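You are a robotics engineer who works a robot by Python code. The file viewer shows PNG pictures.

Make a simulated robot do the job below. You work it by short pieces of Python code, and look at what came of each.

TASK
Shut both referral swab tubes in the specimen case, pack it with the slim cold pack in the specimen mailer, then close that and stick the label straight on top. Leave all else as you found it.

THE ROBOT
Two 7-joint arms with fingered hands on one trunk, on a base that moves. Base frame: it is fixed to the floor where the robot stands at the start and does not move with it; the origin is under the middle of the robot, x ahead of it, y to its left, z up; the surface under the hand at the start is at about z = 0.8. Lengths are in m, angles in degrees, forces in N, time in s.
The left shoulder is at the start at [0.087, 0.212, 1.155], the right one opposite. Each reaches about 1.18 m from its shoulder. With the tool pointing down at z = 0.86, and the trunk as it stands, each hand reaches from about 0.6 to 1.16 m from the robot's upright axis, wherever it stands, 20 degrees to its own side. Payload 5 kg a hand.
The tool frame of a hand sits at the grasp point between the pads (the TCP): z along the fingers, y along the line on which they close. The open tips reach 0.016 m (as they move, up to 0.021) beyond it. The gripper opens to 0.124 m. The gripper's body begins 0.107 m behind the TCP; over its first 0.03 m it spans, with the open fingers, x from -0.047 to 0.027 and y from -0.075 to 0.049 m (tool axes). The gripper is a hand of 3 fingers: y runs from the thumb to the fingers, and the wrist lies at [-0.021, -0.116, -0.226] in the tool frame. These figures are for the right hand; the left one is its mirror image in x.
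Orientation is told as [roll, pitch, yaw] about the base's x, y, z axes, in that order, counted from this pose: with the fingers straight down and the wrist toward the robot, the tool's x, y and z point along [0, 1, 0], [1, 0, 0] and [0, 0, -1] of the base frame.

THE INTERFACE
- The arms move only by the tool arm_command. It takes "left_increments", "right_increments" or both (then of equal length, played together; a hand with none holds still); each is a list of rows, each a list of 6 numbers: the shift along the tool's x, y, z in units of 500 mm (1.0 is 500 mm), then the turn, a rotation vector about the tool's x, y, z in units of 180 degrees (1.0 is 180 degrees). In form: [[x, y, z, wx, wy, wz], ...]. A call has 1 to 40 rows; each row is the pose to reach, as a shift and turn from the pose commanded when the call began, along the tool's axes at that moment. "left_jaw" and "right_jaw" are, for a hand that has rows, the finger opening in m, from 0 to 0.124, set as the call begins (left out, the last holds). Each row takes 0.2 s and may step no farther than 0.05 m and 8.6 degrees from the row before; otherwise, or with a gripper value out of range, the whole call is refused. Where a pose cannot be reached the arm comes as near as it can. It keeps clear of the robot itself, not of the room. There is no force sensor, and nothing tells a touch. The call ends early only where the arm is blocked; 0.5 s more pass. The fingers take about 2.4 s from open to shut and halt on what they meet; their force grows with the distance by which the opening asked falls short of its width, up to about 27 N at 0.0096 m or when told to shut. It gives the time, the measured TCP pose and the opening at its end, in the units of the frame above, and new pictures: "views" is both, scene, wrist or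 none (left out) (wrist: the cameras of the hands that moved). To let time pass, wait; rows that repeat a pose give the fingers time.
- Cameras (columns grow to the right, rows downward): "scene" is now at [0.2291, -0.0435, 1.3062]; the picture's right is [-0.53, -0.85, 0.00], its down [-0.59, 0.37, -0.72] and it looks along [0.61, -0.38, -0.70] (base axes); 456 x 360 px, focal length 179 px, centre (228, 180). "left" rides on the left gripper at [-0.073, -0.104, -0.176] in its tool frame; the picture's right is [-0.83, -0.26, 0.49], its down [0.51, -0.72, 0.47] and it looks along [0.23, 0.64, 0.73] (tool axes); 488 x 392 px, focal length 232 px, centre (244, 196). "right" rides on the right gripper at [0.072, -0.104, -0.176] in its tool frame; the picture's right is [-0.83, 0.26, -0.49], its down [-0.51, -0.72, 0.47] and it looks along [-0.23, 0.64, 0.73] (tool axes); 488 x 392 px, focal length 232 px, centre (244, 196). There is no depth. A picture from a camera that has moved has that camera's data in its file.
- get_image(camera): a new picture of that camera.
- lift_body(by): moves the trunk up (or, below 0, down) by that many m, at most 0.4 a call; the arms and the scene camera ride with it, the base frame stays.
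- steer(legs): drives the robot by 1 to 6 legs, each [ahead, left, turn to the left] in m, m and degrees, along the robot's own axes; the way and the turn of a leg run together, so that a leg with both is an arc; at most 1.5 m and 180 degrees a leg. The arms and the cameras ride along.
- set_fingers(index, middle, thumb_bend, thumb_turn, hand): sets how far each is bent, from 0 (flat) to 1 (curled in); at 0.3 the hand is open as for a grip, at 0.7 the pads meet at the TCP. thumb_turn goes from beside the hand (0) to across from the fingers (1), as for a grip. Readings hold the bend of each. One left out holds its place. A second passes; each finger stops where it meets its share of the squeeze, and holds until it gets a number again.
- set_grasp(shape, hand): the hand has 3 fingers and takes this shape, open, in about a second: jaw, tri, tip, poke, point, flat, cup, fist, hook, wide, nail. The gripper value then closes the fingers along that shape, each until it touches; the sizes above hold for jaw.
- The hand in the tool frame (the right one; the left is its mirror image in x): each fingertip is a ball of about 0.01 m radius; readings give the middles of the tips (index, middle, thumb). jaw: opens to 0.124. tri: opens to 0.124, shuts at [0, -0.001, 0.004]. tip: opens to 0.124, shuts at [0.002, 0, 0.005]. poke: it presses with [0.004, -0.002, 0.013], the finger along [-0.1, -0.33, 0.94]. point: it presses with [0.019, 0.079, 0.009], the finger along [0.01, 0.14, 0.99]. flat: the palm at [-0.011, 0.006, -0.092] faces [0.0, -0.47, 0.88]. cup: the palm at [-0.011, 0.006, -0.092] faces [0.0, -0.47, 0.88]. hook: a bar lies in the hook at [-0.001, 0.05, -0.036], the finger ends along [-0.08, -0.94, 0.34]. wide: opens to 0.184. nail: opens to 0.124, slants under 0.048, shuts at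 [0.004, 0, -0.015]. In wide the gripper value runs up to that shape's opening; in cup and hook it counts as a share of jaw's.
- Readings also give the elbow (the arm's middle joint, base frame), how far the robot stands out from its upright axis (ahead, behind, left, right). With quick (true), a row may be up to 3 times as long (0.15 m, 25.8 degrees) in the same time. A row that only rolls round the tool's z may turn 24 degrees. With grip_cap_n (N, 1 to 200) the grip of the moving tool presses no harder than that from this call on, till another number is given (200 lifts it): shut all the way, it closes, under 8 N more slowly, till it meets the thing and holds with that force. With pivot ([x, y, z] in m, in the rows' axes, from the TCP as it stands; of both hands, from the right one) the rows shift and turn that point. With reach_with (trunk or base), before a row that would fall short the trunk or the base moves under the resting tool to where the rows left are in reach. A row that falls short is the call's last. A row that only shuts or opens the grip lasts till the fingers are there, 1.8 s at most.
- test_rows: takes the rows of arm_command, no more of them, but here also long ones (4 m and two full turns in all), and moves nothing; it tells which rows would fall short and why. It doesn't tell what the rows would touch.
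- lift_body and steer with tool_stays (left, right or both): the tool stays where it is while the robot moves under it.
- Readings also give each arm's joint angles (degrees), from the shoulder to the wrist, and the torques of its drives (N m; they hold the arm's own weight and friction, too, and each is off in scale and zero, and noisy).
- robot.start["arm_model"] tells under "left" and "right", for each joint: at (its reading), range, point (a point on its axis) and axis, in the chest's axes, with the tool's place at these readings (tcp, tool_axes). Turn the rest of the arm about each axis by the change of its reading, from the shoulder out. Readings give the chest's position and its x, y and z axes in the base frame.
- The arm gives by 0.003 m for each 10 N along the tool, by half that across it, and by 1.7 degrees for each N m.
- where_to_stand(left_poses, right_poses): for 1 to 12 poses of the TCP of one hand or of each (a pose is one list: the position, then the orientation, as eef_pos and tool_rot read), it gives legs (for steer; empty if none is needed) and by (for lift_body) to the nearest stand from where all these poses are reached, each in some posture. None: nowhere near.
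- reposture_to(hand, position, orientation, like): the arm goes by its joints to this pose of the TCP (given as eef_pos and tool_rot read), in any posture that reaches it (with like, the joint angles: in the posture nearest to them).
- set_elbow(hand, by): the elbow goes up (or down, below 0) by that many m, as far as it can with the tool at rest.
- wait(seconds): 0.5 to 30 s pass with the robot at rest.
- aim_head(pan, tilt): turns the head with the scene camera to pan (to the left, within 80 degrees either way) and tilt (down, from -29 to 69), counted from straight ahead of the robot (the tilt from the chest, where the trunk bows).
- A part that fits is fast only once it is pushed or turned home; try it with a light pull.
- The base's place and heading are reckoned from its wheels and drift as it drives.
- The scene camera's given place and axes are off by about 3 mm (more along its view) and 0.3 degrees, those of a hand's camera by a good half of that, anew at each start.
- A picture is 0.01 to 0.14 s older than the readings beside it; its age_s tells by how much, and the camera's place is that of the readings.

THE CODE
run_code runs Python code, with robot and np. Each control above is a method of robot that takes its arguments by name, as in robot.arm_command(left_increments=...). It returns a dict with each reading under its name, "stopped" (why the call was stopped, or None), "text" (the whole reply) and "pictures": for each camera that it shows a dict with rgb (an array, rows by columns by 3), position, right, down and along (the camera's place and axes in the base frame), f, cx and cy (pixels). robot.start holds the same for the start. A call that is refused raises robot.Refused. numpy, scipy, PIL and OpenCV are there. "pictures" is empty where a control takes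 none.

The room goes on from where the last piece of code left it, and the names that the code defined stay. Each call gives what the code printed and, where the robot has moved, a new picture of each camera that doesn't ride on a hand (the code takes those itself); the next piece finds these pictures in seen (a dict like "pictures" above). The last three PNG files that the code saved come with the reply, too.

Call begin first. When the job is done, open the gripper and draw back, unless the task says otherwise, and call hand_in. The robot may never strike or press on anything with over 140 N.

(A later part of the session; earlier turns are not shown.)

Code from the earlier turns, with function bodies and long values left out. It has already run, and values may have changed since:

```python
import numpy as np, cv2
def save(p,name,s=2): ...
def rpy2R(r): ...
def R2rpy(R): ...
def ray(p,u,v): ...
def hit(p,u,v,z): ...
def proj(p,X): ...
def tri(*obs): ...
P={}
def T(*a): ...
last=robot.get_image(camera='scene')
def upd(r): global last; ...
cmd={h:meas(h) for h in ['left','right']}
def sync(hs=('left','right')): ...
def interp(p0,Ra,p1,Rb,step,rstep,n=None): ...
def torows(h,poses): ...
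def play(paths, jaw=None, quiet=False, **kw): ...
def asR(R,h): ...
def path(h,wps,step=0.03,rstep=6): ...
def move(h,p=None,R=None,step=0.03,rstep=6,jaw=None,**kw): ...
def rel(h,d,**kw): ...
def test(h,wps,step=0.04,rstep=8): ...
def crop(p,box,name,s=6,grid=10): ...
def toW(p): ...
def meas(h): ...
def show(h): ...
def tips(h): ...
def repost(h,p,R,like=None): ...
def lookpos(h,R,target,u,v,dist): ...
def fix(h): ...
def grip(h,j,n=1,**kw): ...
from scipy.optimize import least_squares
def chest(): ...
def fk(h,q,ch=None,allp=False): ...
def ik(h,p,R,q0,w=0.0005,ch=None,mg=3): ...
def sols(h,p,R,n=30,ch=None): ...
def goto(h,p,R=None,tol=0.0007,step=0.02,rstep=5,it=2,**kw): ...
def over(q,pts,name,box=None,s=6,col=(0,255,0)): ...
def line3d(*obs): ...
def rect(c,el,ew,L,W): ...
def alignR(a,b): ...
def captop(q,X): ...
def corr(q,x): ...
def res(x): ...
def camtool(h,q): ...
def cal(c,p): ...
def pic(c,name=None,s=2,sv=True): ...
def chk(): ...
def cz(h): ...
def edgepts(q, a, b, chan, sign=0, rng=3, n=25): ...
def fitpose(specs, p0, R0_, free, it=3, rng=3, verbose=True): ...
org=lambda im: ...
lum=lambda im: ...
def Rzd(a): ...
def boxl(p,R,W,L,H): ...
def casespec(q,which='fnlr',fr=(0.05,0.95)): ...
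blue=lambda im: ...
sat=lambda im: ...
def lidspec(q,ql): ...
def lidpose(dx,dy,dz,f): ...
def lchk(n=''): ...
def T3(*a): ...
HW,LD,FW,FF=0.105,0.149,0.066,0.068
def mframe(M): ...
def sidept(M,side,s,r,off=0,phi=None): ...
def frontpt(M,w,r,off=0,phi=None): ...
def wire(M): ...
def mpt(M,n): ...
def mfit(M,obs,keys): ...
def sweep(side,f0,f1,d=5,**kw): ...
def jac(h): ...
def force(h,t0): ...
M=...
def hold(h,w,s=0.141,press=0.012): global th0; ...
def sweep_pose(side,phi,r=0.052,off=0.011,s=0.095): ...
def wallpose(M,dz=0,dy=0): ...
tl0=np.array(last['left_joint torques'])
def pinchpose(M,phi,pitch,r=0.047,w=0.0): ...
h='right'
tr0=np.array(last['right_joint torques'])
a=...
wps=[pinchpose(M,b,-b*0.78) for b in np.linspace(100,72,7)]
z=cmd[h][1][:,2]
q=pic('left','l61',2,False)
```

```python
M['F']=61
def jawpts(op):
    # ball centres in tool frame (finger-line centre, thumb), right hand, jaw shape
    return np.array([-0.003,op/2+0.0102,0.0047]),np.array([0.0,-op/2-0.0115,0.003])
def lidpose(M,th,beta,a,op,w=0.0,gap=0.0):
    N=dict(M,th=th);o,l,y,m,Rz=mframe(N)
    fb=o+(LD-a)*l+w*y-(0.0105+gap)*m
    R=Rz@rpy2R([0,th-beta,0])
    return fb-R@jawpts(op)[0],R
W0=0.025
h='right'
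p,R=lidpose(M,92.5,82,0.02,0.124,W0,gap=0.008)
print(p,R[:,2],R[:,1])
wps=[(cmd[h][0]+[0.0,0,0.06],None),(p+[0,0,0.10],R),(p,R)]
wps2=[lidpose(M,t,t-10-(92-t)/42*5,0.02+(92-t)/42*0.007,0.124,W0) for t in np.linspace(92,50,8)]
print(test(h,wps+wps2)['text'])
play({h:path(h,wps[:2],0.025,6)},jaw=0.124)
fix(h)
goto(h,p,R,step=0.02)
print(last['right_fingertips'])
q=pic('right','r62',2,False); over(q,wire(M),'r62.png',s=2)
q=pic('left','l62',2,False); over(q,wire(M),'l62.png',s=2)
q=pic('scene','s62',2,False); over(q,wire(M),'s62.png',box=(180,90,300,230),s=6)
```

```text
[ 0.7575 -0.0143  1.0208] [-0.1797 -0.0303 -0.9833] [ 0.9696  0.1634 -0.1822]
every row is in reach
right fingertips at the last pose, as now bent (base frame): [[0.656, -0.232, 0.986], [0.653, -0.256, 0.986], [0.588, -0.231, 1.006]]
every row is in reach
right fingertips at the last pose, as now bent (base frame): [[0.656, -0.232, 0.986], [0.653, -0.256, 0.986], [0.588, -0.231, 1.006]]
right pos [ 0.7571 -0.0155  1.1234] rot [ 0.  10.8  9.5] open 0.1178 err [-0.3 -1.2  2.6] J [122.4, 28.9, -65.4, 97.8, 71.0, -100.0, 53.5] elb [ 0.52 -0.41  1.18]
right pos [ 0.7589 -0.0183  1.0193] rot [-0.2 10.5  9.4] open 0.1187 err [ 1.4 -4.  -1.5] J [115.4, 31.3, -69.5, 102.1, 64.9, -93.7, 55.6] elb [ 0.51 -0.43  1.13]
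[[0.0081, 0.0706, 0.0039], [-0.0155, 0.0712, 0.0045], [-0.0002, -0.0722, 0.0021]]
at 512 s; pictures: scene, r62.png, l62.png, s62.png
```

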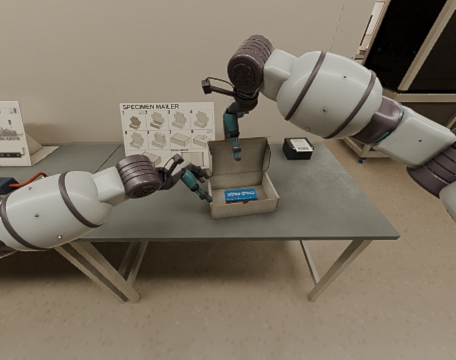

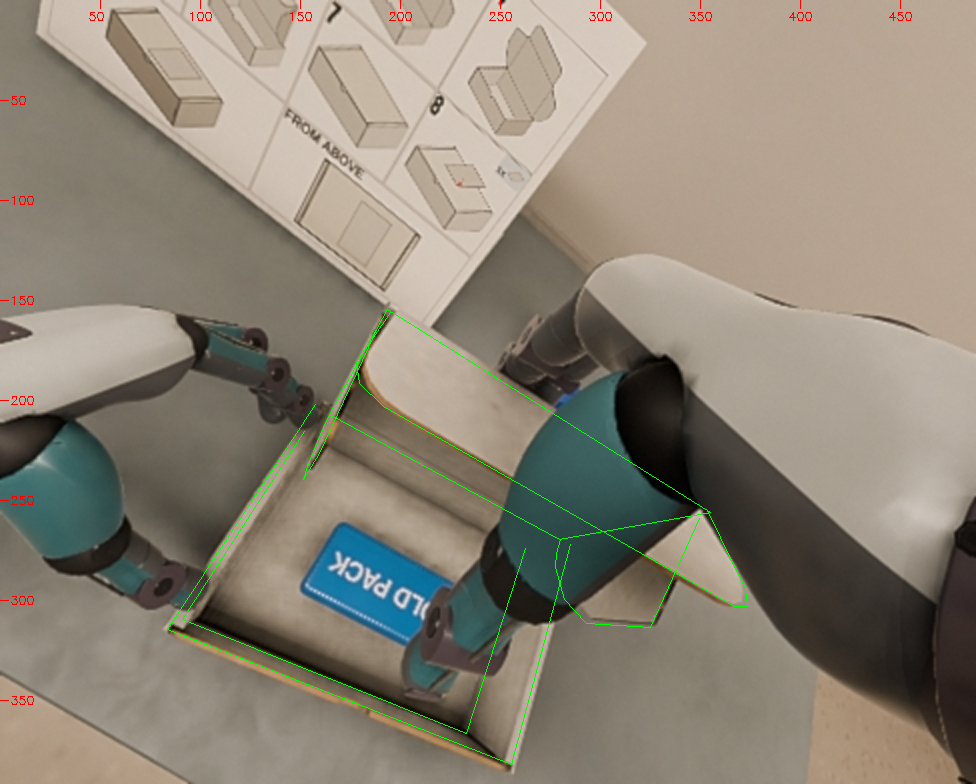

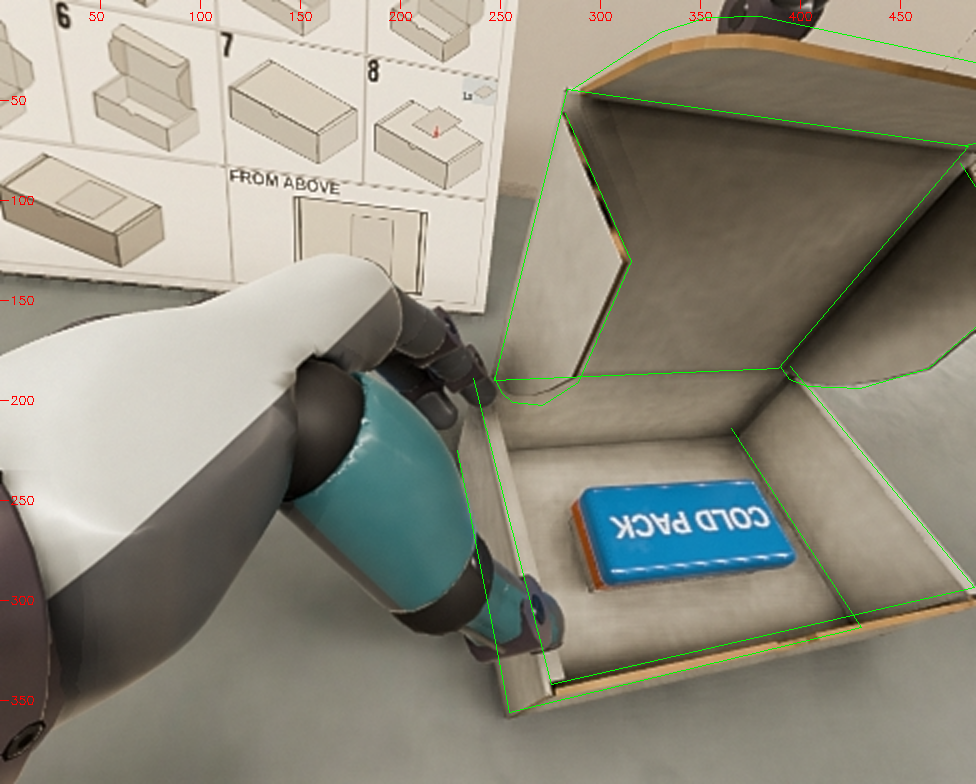

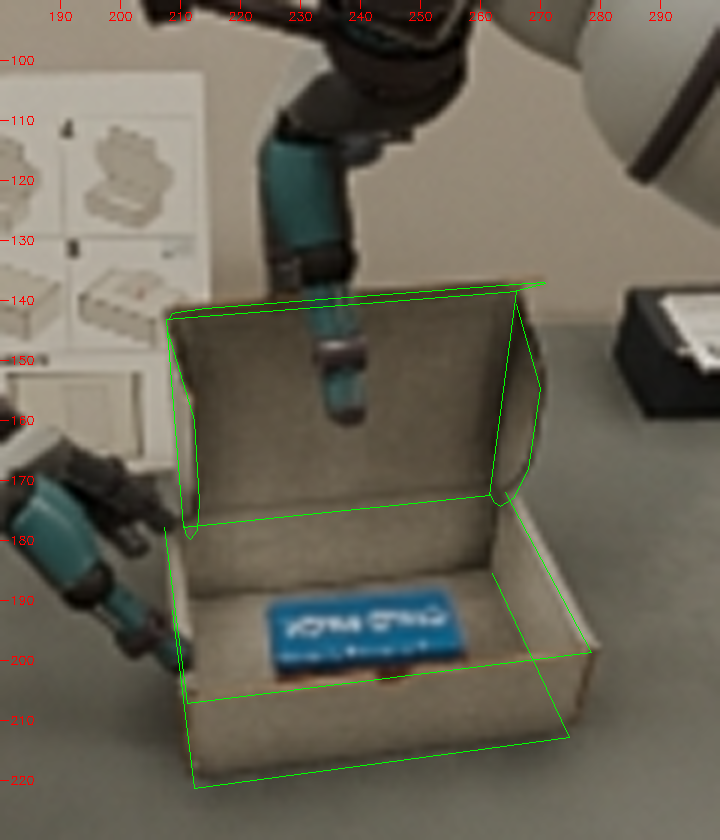

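```python
rel('left',[0,0,-0.002],step=0.002); print(force('left',tl0))
def ph2(t): return lidpose(M,t,t-10-(92-t)/42*5,0.02+(92-t)/42*0.007,0.122,W0)
play({h:path(h,[ph2(t) for t in np.linspace(92,62,11)],0.012,4)})
print(force('left',tl0))
M['th']=62;M['F']=64
q=pic('right','r63',2,False); over(q,wire(M),'r63.png',s=2)
q=pic('left','l63',2,False); over(q,wire(M),'l63.png',s=2)
q=pic('scene','s63',2,False); over(q,wire(M),'s63.png',box=(180,90,300,230),s=6)
```

```text
left pos [0.7136 0.0783 0.8855] rot [-40.5   2.9  12.6] open 0.0974 err [1.6 1.  6.9] J [84.3, 54.3, -60.7, 122.7, 42.0, -56.7, 95.4] elb [0.33 0.58 0.99]
[  3.1093  -6.311  -17.132 ]
right pos [ 0.6897 -0.0288  1.0111] rot [-0.1 13.1  9.4] open 0.1233 err [ 2.2 -2.7  0.4] J [113.5, 35.0, -68.6, 111.8, 67.7, -97.2, 61.3] elb [ 0.49 -0.46  1.12]
[  2.8686  -6.1237 -16.7745]
at 516 s; pictures: scene, r63.png, l63.png, s63.png
```

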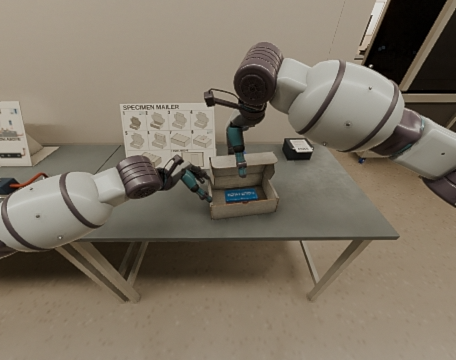

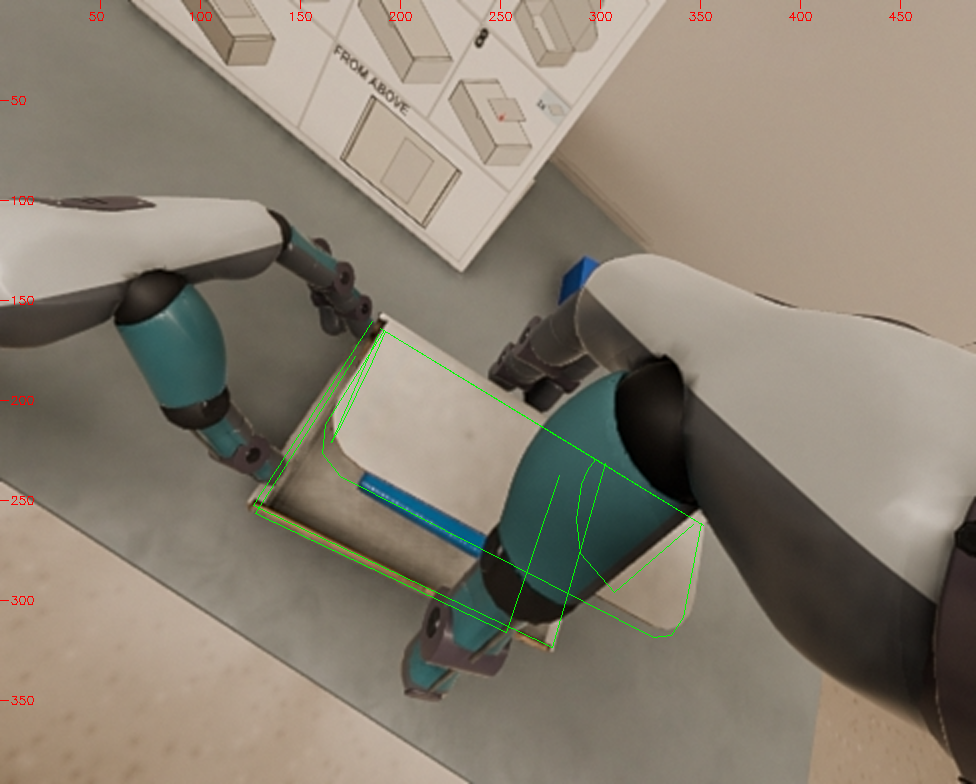

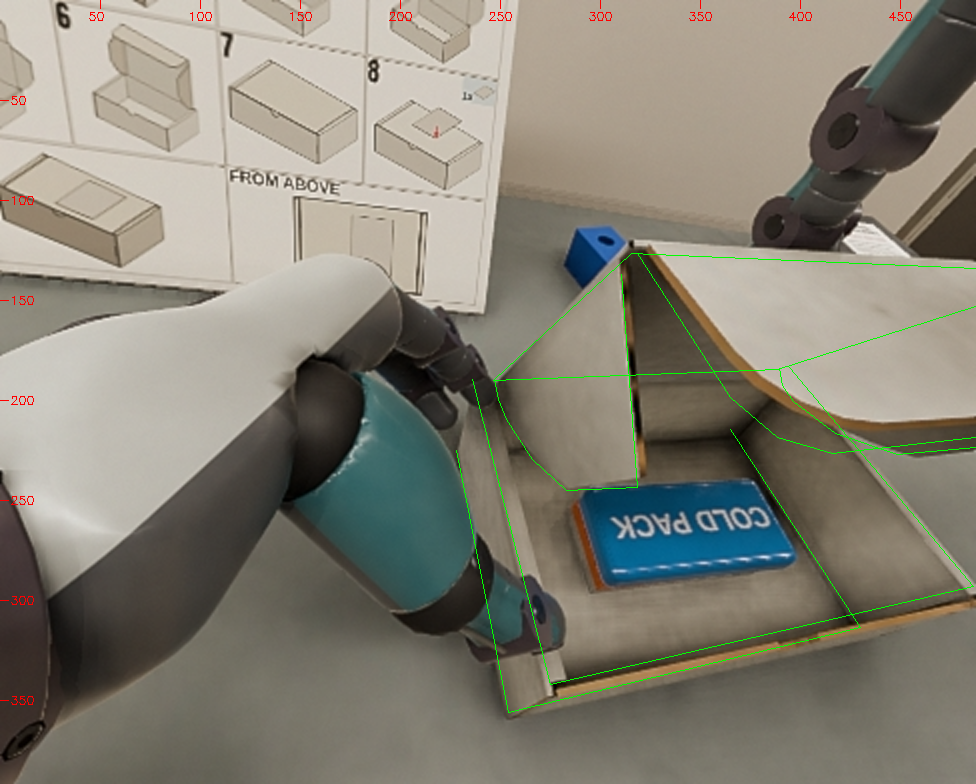

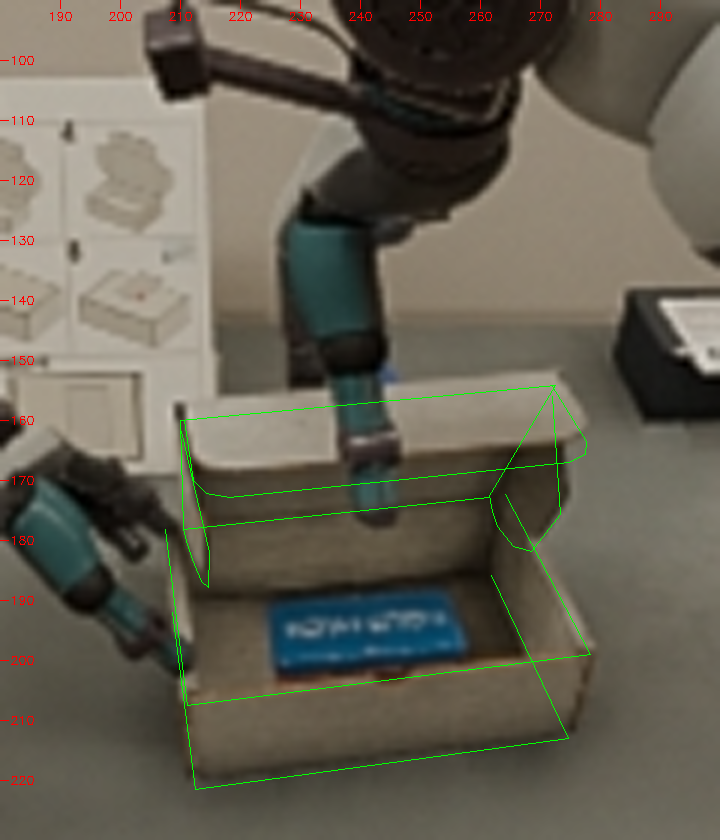

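```python
play({h:path(h,[ph2(t) for t in np.linspace(60,50,5)],0.012,4)})
for op in (0.105,0.088,0.072,0.058):
    p,R=lidpose(M,50,35,0.027,op,W0)
    play({h:path(h,[(p,R)],0.004,4)},jaw=op,quiet=True)
show(h);print(last['right_fingertips'],force('left',tl0))
M['th']=51.5;M['F']=61
q=pic('right','r64',2,False); over(q,wire(M),'r64.png',s=2)
q=pic('left','l64',2,False); over(q,wire(M),'l64.png',s=2)
q=pic('scene','s64',2,False); crop(q,(200,130,300,230),'s64.png',s=8)
```

```text
right pos [ 0.6681 -0.033   0.9978] rot [-0.2 14.6  9.4] open 0.1238 err [ 1.2 -3.4 -0.4] J [112.3, 35.9, -68.6, 114.5, 68.4, -98.2, 62.9] elb [ 0.49 -0.46  1.11]
right pos [ 0.6981 -0.0263  0.9896] rot [-0.2 14.9  9.5] open 0.1133 err [ 0.7 -1.8 -0.3] J [113.0, 34.2, -69.9, 109.5, 67.8, -96.3, 60.3] elb [ 0.5  -0.45  1.11]
[[0.0083, 0.058, 0.0069], [-0.0153, 0.0675, 0.0055], [0.0001, -0.0596, 0.0045]] [  2.8596  -6.0836 -16.5219]
at 523 s; pictures: scene, r64.png, l64.png, s64.png
```

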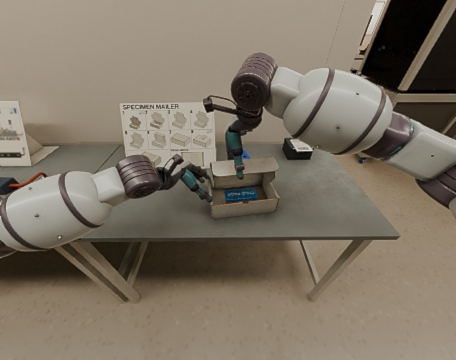

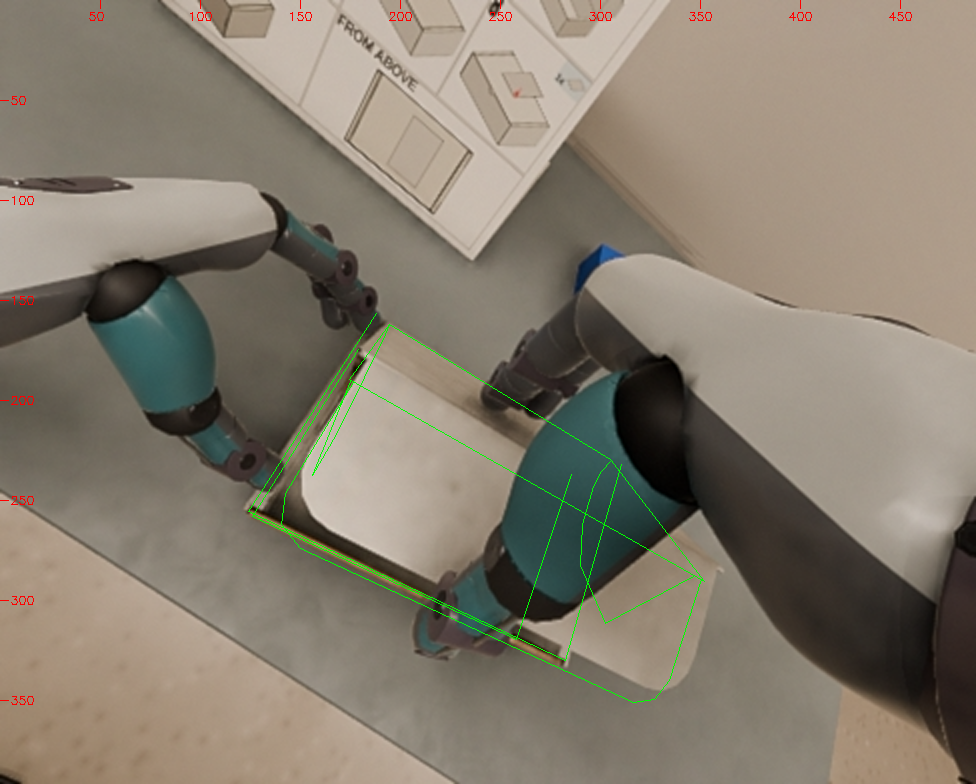

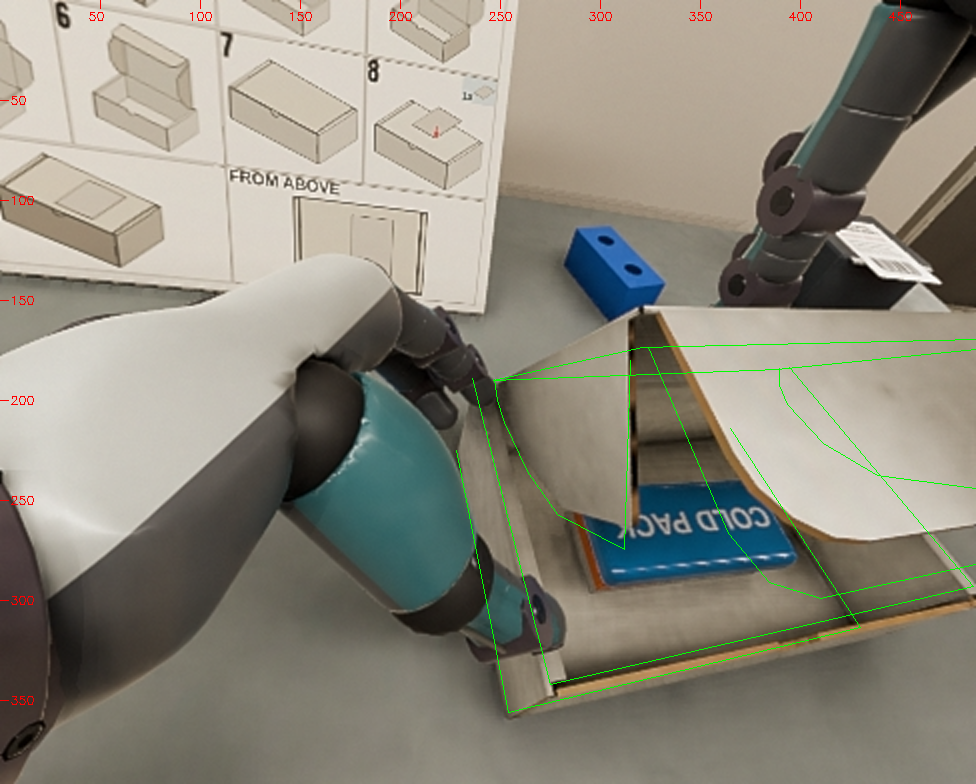

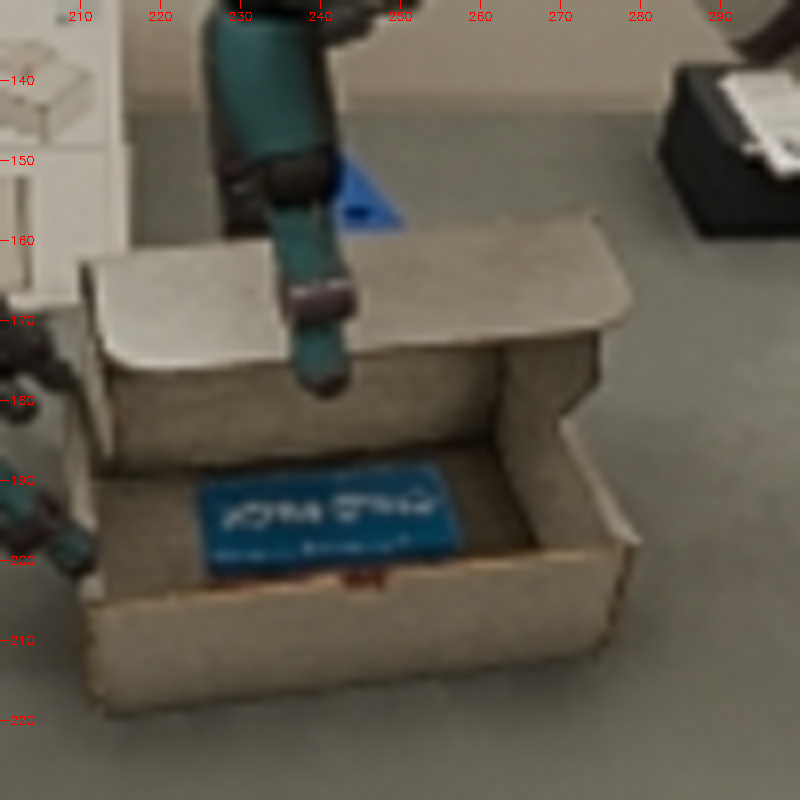

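```python
upd(robot.wait(seconds=1.0))
print(last['right_opening'],last['right_bend'],last['right_fingertips'])
upd(robot.wait(seconds=1.0))
print(last['right_opening'],last['right_bend'],last['right_fingertips'])
q=pic('left','l65',2,False); over(q,wire(M),'l65.png',s=2)
```

```text
0.1133 [0.35, 0.33, 0.35, 0.98] [[0.0083, 0.058, 0.0069], [-0.0153, 0.0675, 0.0055], [0.0001, -0.0596, 0.0045]]
0.1133 [0.35, 0.33, 0.35, 0.98] [[0.0083, 0.058, 0.0069], [-0.0153, 0.0675, 0.0055], [0.0001, -0.0596, 0.0045]]
at 527 s; pictures: scene, l65.png
```

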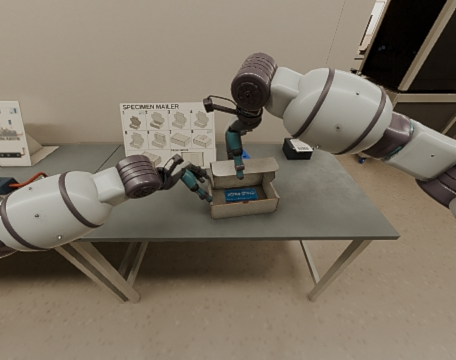

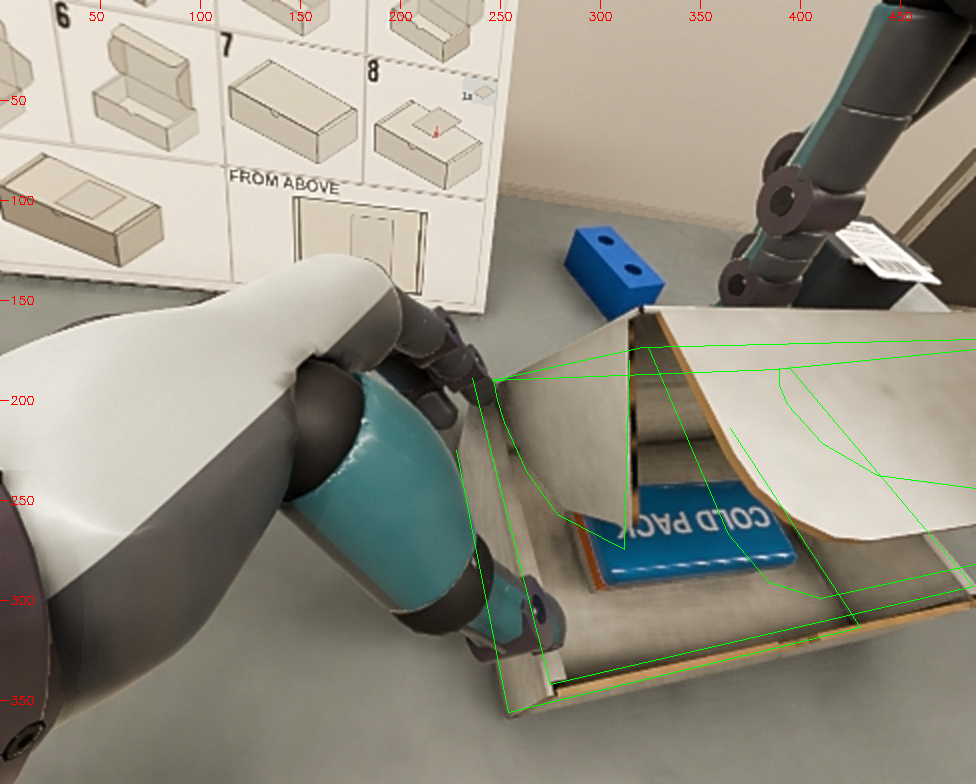

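```python
grip(h,0.124,3)
play({h:path(h,[ph2(50)],0.006,4)})
print(last['right_fingertips'])
r=upd(robot.set_fingers(thumb_bend=0.5,hand='right')); print(last['right_bend'],last['right_fingertips'])
M['th']=51.5;M['F']=61
q=pic('left','l66a',2,False); over(q,wire(M),'l66a.png',s=2)
r=upd(robot.set_fingers(thumb_bend=0.68,hand='right')); print(last['right_bend'],last['right_fingertips'])
upd(robot.wait(seconds=0.5)); print(last['right_bend'],last['right_fingertips'],force('left',tl0))
q=pic('right','r66',2,False); over(q,wire(M),'r66.png',s=2)
q=pic('left','l66',2,False); over(q,wire(M),'l66.png',s=2)
```

```text
right open 0.1147 jaw [0.31, 0.3, 0.35, 0.97] [[0.0096, 0.0708, 0.0032], [-0.0161, 0.072, 0.0051], [-0.0002, -0.0712, 0.0014]]
right pos [ 0.6676 -0.0319  0.9972] rot [-0.2 14.8  9.5] open 0.1139 err [ 0.8 -2.3 -1. ] J [112.8, 35.9, -68.7, 114.3, 68.9, -98.1, 62.9] elb [ 0.49 -0.46  1.11]
[[0.0093, 0.0711, 0.0022], [-0.0161, 0.072, 0.0051], [-0.0002, -0.0712, 0.0014]]
[0.35, 0.31, 0.47, 0.98] [[0.0087, 0.0613, 0.007], [-0.016, 0.0698, 0.0061], [0.0053, -0.0427, 0.0039]]
[0.35, 0.31, 0.46, 0.98] [[0.0087, 0.0613, 0.007], [-0.016, 0.0698, 0.0061], [0.0089, -0.0124, 0.0035]]
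[0.35, 0.31, 0.68, 0.98] [[0.0087, 0.0613, 0.007], [-0.016, 0.0698, 0.0061], [0.0089, -0.0124, 0.0035]] [  2.8776  -5.9805 -17.1836]
at 539 s; pictures: scene, l66a.png, r66.png, l66.png
```

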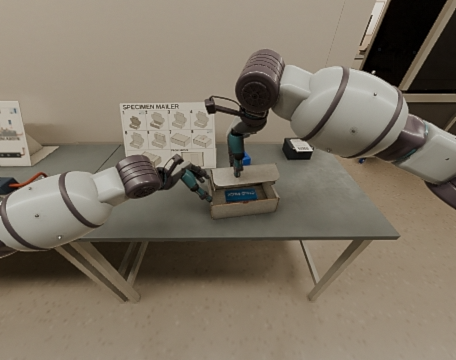

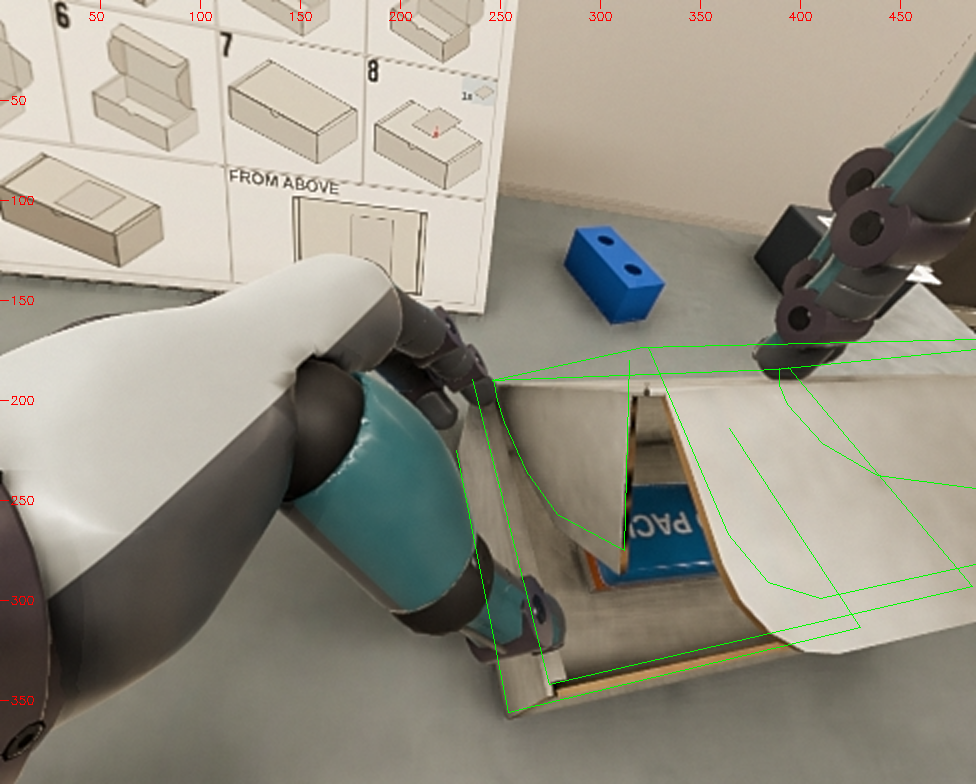

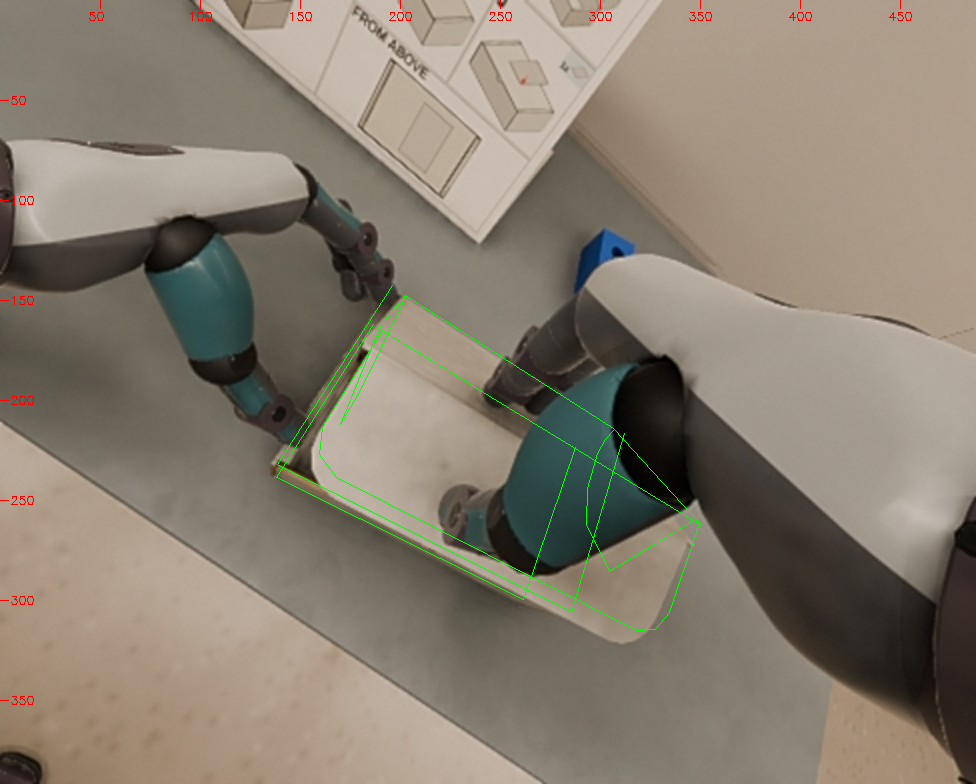

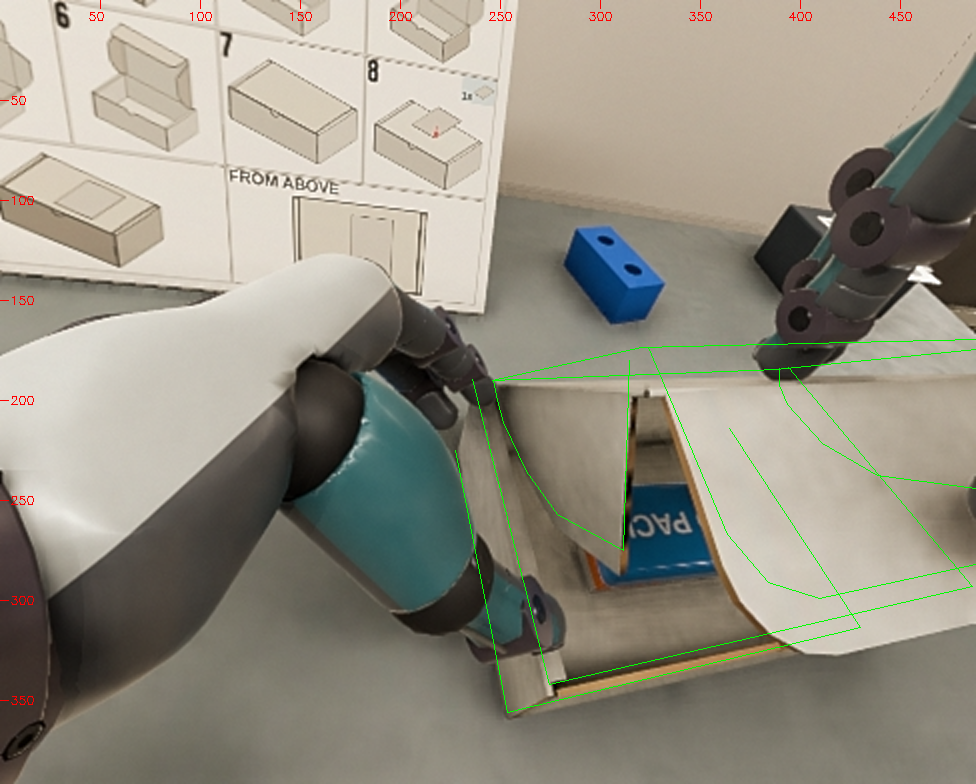

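```python
crop(P['l66'],(300,170,488,350),'a.png',s=5)
crop(P['r66'],(120,130,260,270),'b.png',s=6)
def lm(M,X):
    o,l,y,m,_=mframe(M);d=X-o;return np.array([d@l,d@y,d@m])
def flapc(M,X):
    a,w,b=lm(M,X);f=np.radians(M['F']);a-=LD
    return np.array([a*np.cos(f)+b*np.sin(f),w,a*np.sin(f)-b*np.cos(f)])
pc,Rc=camtool('right',P['r66'])
ft=np.array(last['right_fingertips'])
N=dict(M,th=46)
for t in ft: X=pc+Rc@t; print(X,lm(N,X),flapc(N,X))
```

```text
[ 0.723  -0.0127  0.9751] [ 0.1274  0.0353 -0.0122] [-0.0211  0.0353 -0.013 ]
[ 0.7354 -0.0357  0.9739] [ 0.1207  0.0106 -0.0173] [-0.0289  0.0106 -0.0164]
[ 0.6536 -0.024   0.9975] [0.1923 0.0357 0.0228] [0.041  0.0357 0.0268]
at 539 s; pictures: a.png, b.png
```

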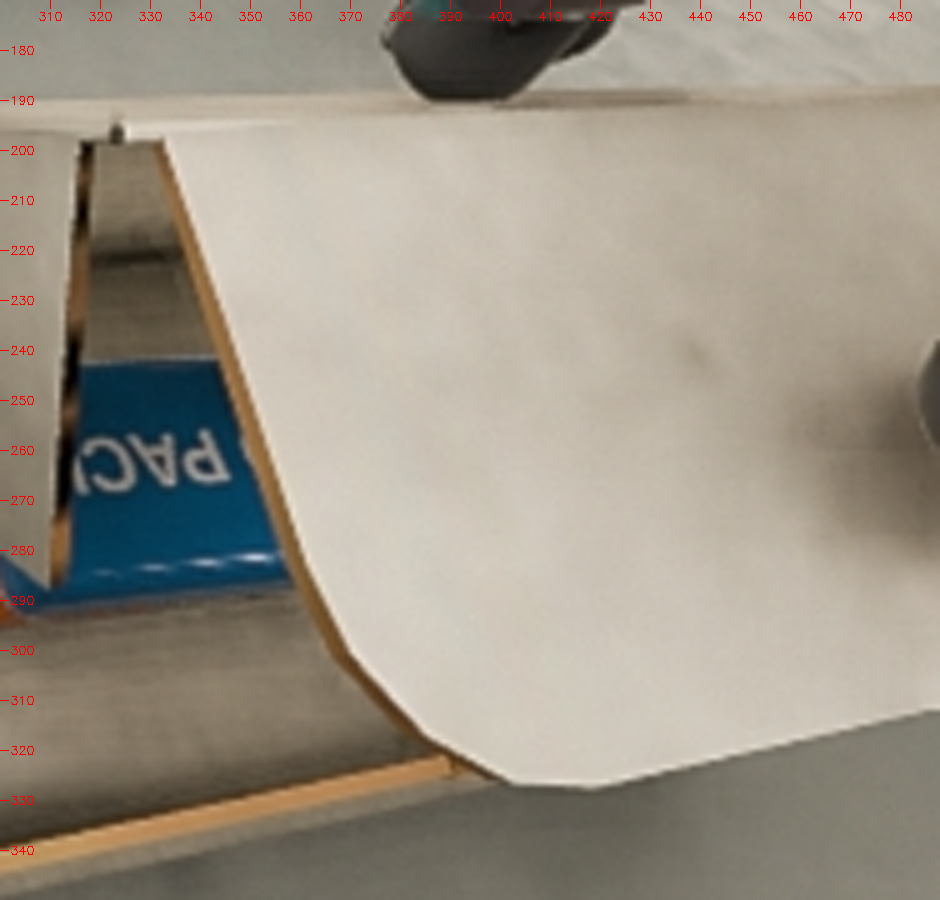

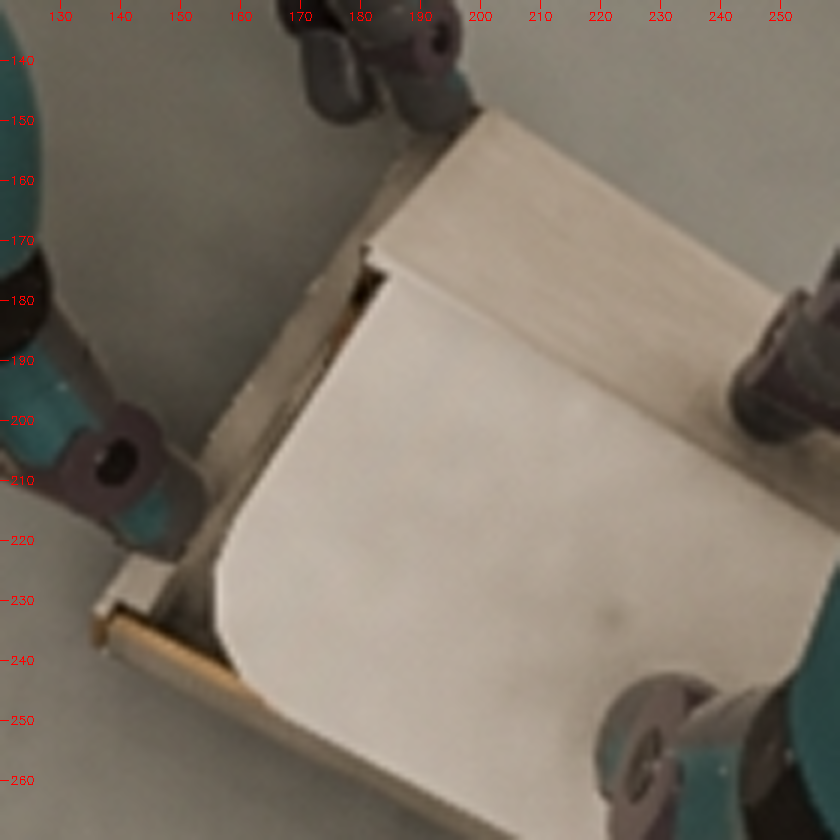

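```python
def linedist(q,A,B,uv):
    a,b=proj(q,np.array([A,B]));d=(b-a)/np.linalg.norm(b-a);e=np.array(uv)-a
    return d[0]*e[1]-d[1]*e[0]
ql,qr=P['l66'],P['r66']
def res(x):
    N=dict(M,th=x[0],F=x[1]);ff=x[2]/1000;r=[]
    A,B=frontpt(N,0.08,ff,0.0015),frontpt(N,-0.08,ff,0.0015)
    for q,uv in [(ql,(419,327.5)),(ql,(488,311.5)),(qr,(165,248.5)),(qr,(206,270))]: r.append(linedist(q,A,B,uv))
    r+=list(proj(ql,frontpt(N,x[3]/1000,0,0))-[332,198]); r+=list(proj(qr,frontpt(N,x[3]/1000,0,0))-[184,175.5])
    A,B=frontpt(N,x[3]/1000,0,0.0015),frontpt(N,x[3]/1000,0.05,0.0015)
    for q,uv in [(ql,(361,283)),(qr,(160,213))]: r.append(linedist(q,A,B,uv))
    return np.array(r)
s_=least_squares(res,[46,61,68,102]);print(s_.x,s_.fun)
o,l,y,m,Rb=mframe(M)
# front wall top edges from left cam, at z=0.875
for uv in [(301,339.5),(385,321),(301,344),(385,325.5)]:
    print(uv,Rb.T@(hit(ql,*uv,0.875)-o))
for uv in [(140,231),(157,240),(139,234),(157,243)]:
    print(uv,Rb.T@(hit(qr,*uv,0.875)-o))
```

```text
[ 46.339   58.2562  68.0328 101.4855] [ 0.1549  2.0527 -2.8827 -1.8162 -4.8396 -0.5419  1.6706  2.3181  0.413
  3.4034]
(301, 339.5) [-0.1555  0.0958  0.    ]
(385, 321) [-0.1565  0.0153  0.    ]
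(301, 344) [-0.1583  0.097   0.    ]
(385, 325.5) [-0.1596  0.0176  0.    ]
(140, 231) [-0.1516  0.1164  0.    ]
(157, 240) [-0.1521  0.0928  0.    ]
(139, 234) [-0.1553  0.1154  0.    ]
(157, 243) [-0.1553  0.0909  0.    ]
at 539 s; pictures: none, as the robot has not moved
```

```python
M['x']-=0.0015
iR=np.array([0.0087,0.0613,0.007]);tR=np.array([0.0089,-0.0124,0.0035])
def tuck(M,th,phi,r,off=0.0135,hov=0.0,w=0.0355):
    N=dict(M,th=th,F=phi);o,l,y,m,Rz=mframe(N)
    Xt=frontpt(N,w,r,off);a,_,b=lm(N,Xt);D=np.linalg.norm((iR-tR)[1:])
    mi=-0.0115-hov;li=a-np.sqrt(D**2-(b-mi)**2)
    Xi=o+li*l+w*y+mi*m
    d=Rz.T@(Xi-Xt);ang=np.degrees(np.arctan2(-d[2],d[0]))-np.degrees(np.arctan2((iR-tR)[2],(iR-tR)[1]))
    R=Rz@rpy2R([0,ang,0])
    return Xt-R@tR,R
keys=[(46,58,0.046,0.022,0),(46,58,0.049,0.0135,0),(44,75,0.0475,0.0135,0.001),(41,90,0.046,0.0135,0.0015),(37,102,0.045,0.0135,0.0015)]
wps=[]
for k0,k1 in zip(keys[:-1],keys[1:]):
    for s in np.linspace(0,1,5)[1:]: wps.append(tuck(M,*(np.array(k0)*(1-s)+np.array(k1)*s)))
print(cmd[h][0],R2rpy(cmd[h][1]))
for p,R in wps[::2]+[wps[-1]]: print(p,R2rpy(R))
print(test(h,wps)['text'][:60])
play({h:path(h,wps[:8],0.005,3)}); print(force('left',tl0),last['right_fingertips'])
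play({h:path(h,wps[8:],0.005,3)}); print(force('left',tl0),last['right_fingertips'])
M['th']=37;M['F']=99
q=pic('right','r67',2,False); over(q,wire(M),'r67.png',s=2)
q=pic('left','l67',2,False); over(q,wire(M),'l67.png',s=2)
q=pic('scene','s67',2,False); crop(q,(200,130,300,230),'s67.png',s=8)
```

```text
[ 0.6669 -0.0296  0.9982] [ 0.     15.      9.5674]
[ 0.663  -0.0314  0.9932] [-0.      9.883   9.5674]
[ 0.6623 -0.0315  0.9895] [-0.      6.5387  9.5674]
[ 0.6612 -0.0317  0.9833] [0.     1.6877 9.5674]
[ 0.6605 -0.0318  0.9748] [ 0.     -4.1322  9.5674]
[ 0.6606 -0.0318  0.9661] [ 0.     -9.0955  9.5674]
[ 0.6612 -0.0317  0.9576] [  0.     -13.128    9.5674]
[ 0.662  -0.0316  0.9492] [ -0.     -16.3272   9.5674]
[ 0.663  -0.0314  0.941 ] [  0.     -18.8685   9.5674]
[ 0.6638 -0.0313  0.9371] [  0.     -19.8933   9.5674]
every row is in reach
right fingertips at the last pose, as now bent (base frame): [[0.682, -0.239, 0.951], [0.686, -0.264, 0.955], [0.611, -0.228, 0.929]]
every row is in reach
right fingertips at the last pose, as 
right pos [ 0.6597 -0.0358  0.9701] rot [-0.2 -6.5  9.6] open 0.0564 err [-1.  -4.  -0.5] J [107.8, 41.9, -72.3, 129.2, 44.9, -89.9, 70.9] elb [ 0.45 -0.51  1.08]
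[  2.8584  -5.2251 -16.2584] [[0.0078, 0.0594, 0.0067], [-0.016, 0.0698, 0.0061], [0.0014, -0.0126, 0.001]]
right pos [ 0.6627 -0.0326  0.9389] rot [ -0.2 -19.7   9.6] open 0.0517 err [-1.1 -1.3  1.8] J [102.3, 44.3, -77.2, 134.5, 23.8, -85.2, 76.0] elb [ 0.43 -0.52  1.05]
[  2.5629  -5.433  -16.2108] [[0.0078, 0.0594, 0.0067], [-0.016, 0.0698, 0.0061], [0.0023, -0.0073, -0.0005]]
at 544 s; pictures: scene, r67.png, l67.png, s67.png
```

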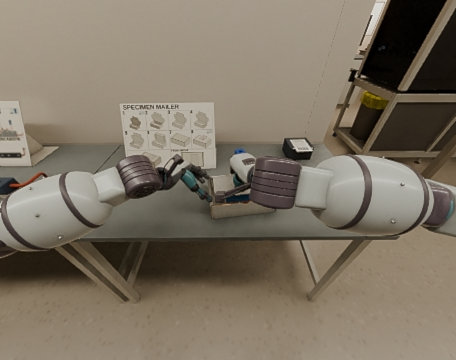

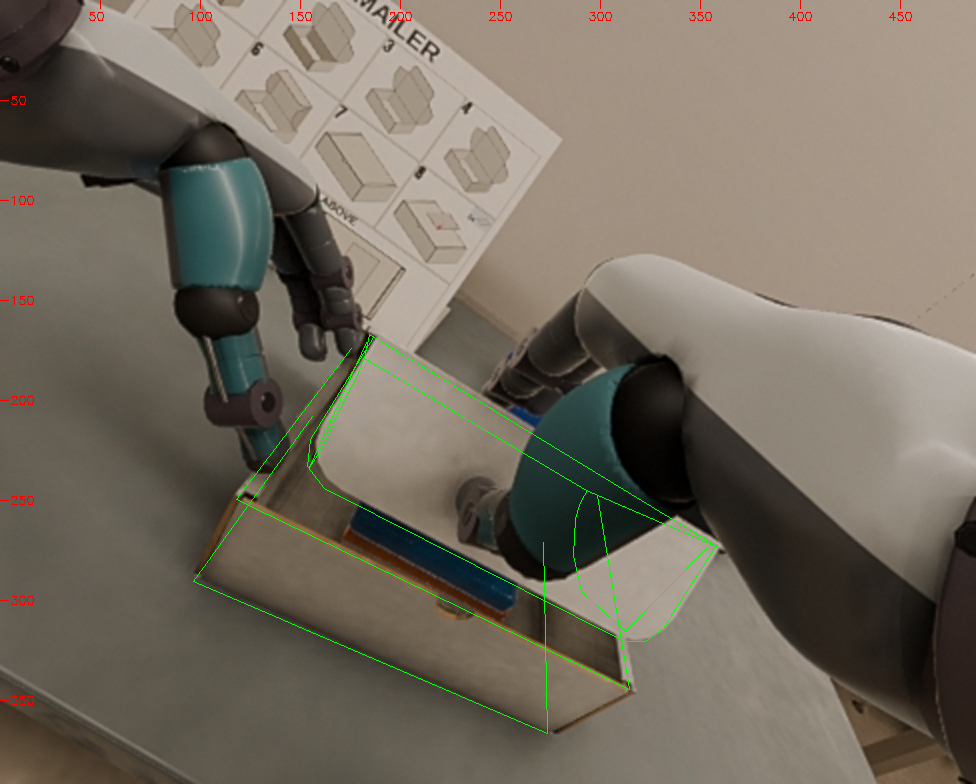

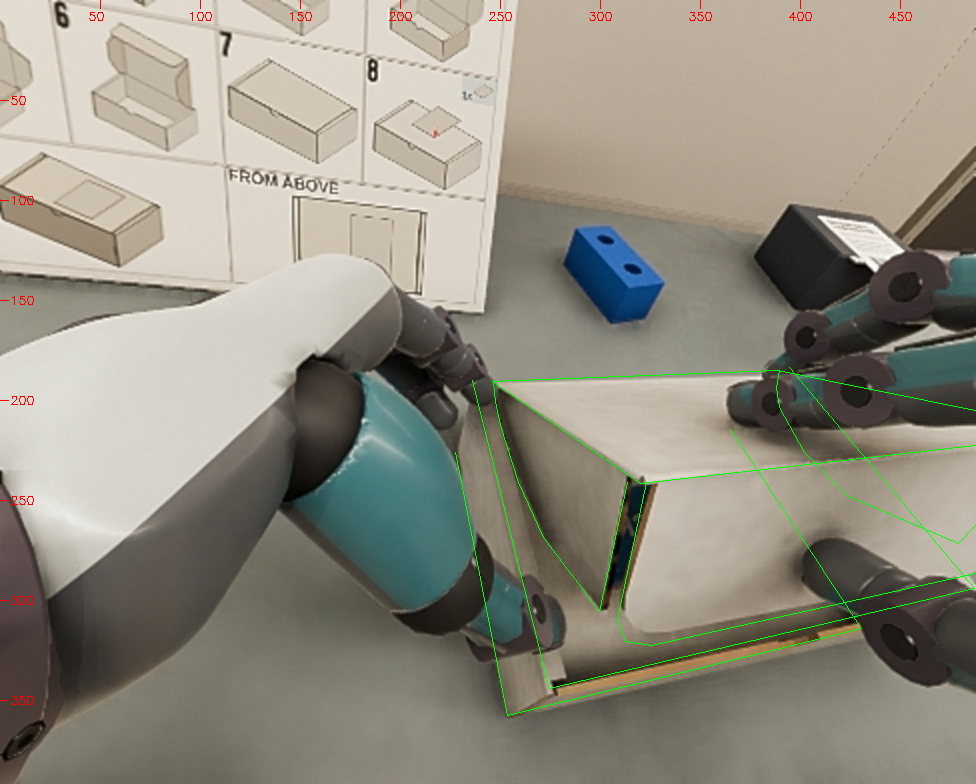

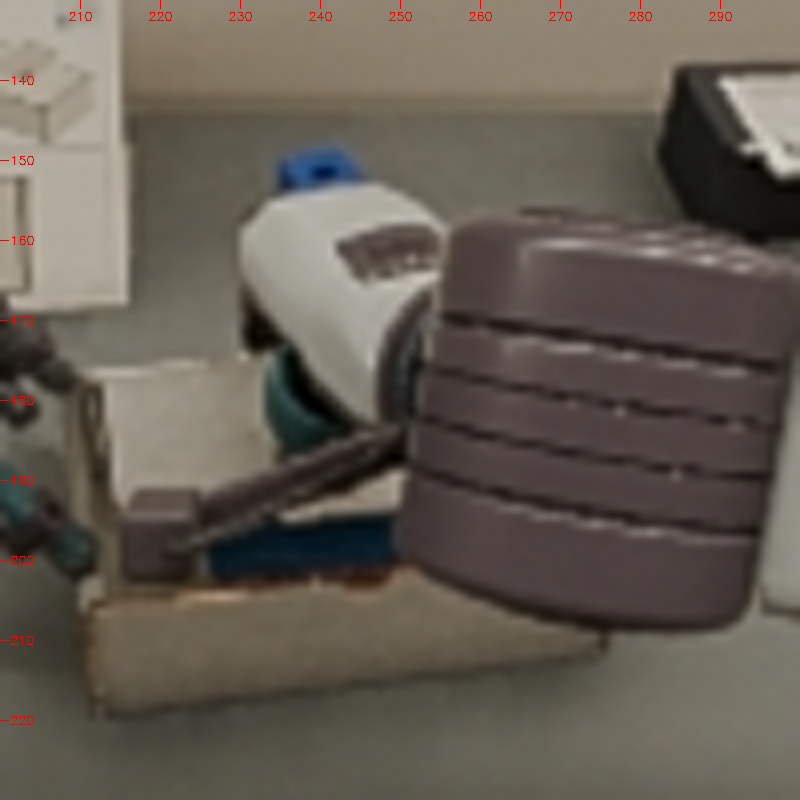

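```python
crop(P['l67'],(300,220,460,350),'a.png',s=6)
crop(P['r67'],(110,160,340,360),'b.png',s=4)
pc,Rc=camtool('right',P['r67'])
for t in np.array(last['right_fingertips']): X=pc+Rc@t; print(X,lm(M,X),flapc(dict(M,F=103),X))
```

```text
[ 0.7202 -0.0151  0.9528] [ 0.1118  0.0331 -0.0131] [-0.0044  0.0331 -0.0392]
[ 0.7337 -0.037   0.9569] [ 0.1067  0.0094 -0.0222] [-0.0121  0.0094 -0.0462]
[ 0.6569 -0.0316  0.9371] [0.1545 0.0275 0.0387] [0.0364 0.0275 0.014 ]
at 544 s; pictures: a.png, b.png
```

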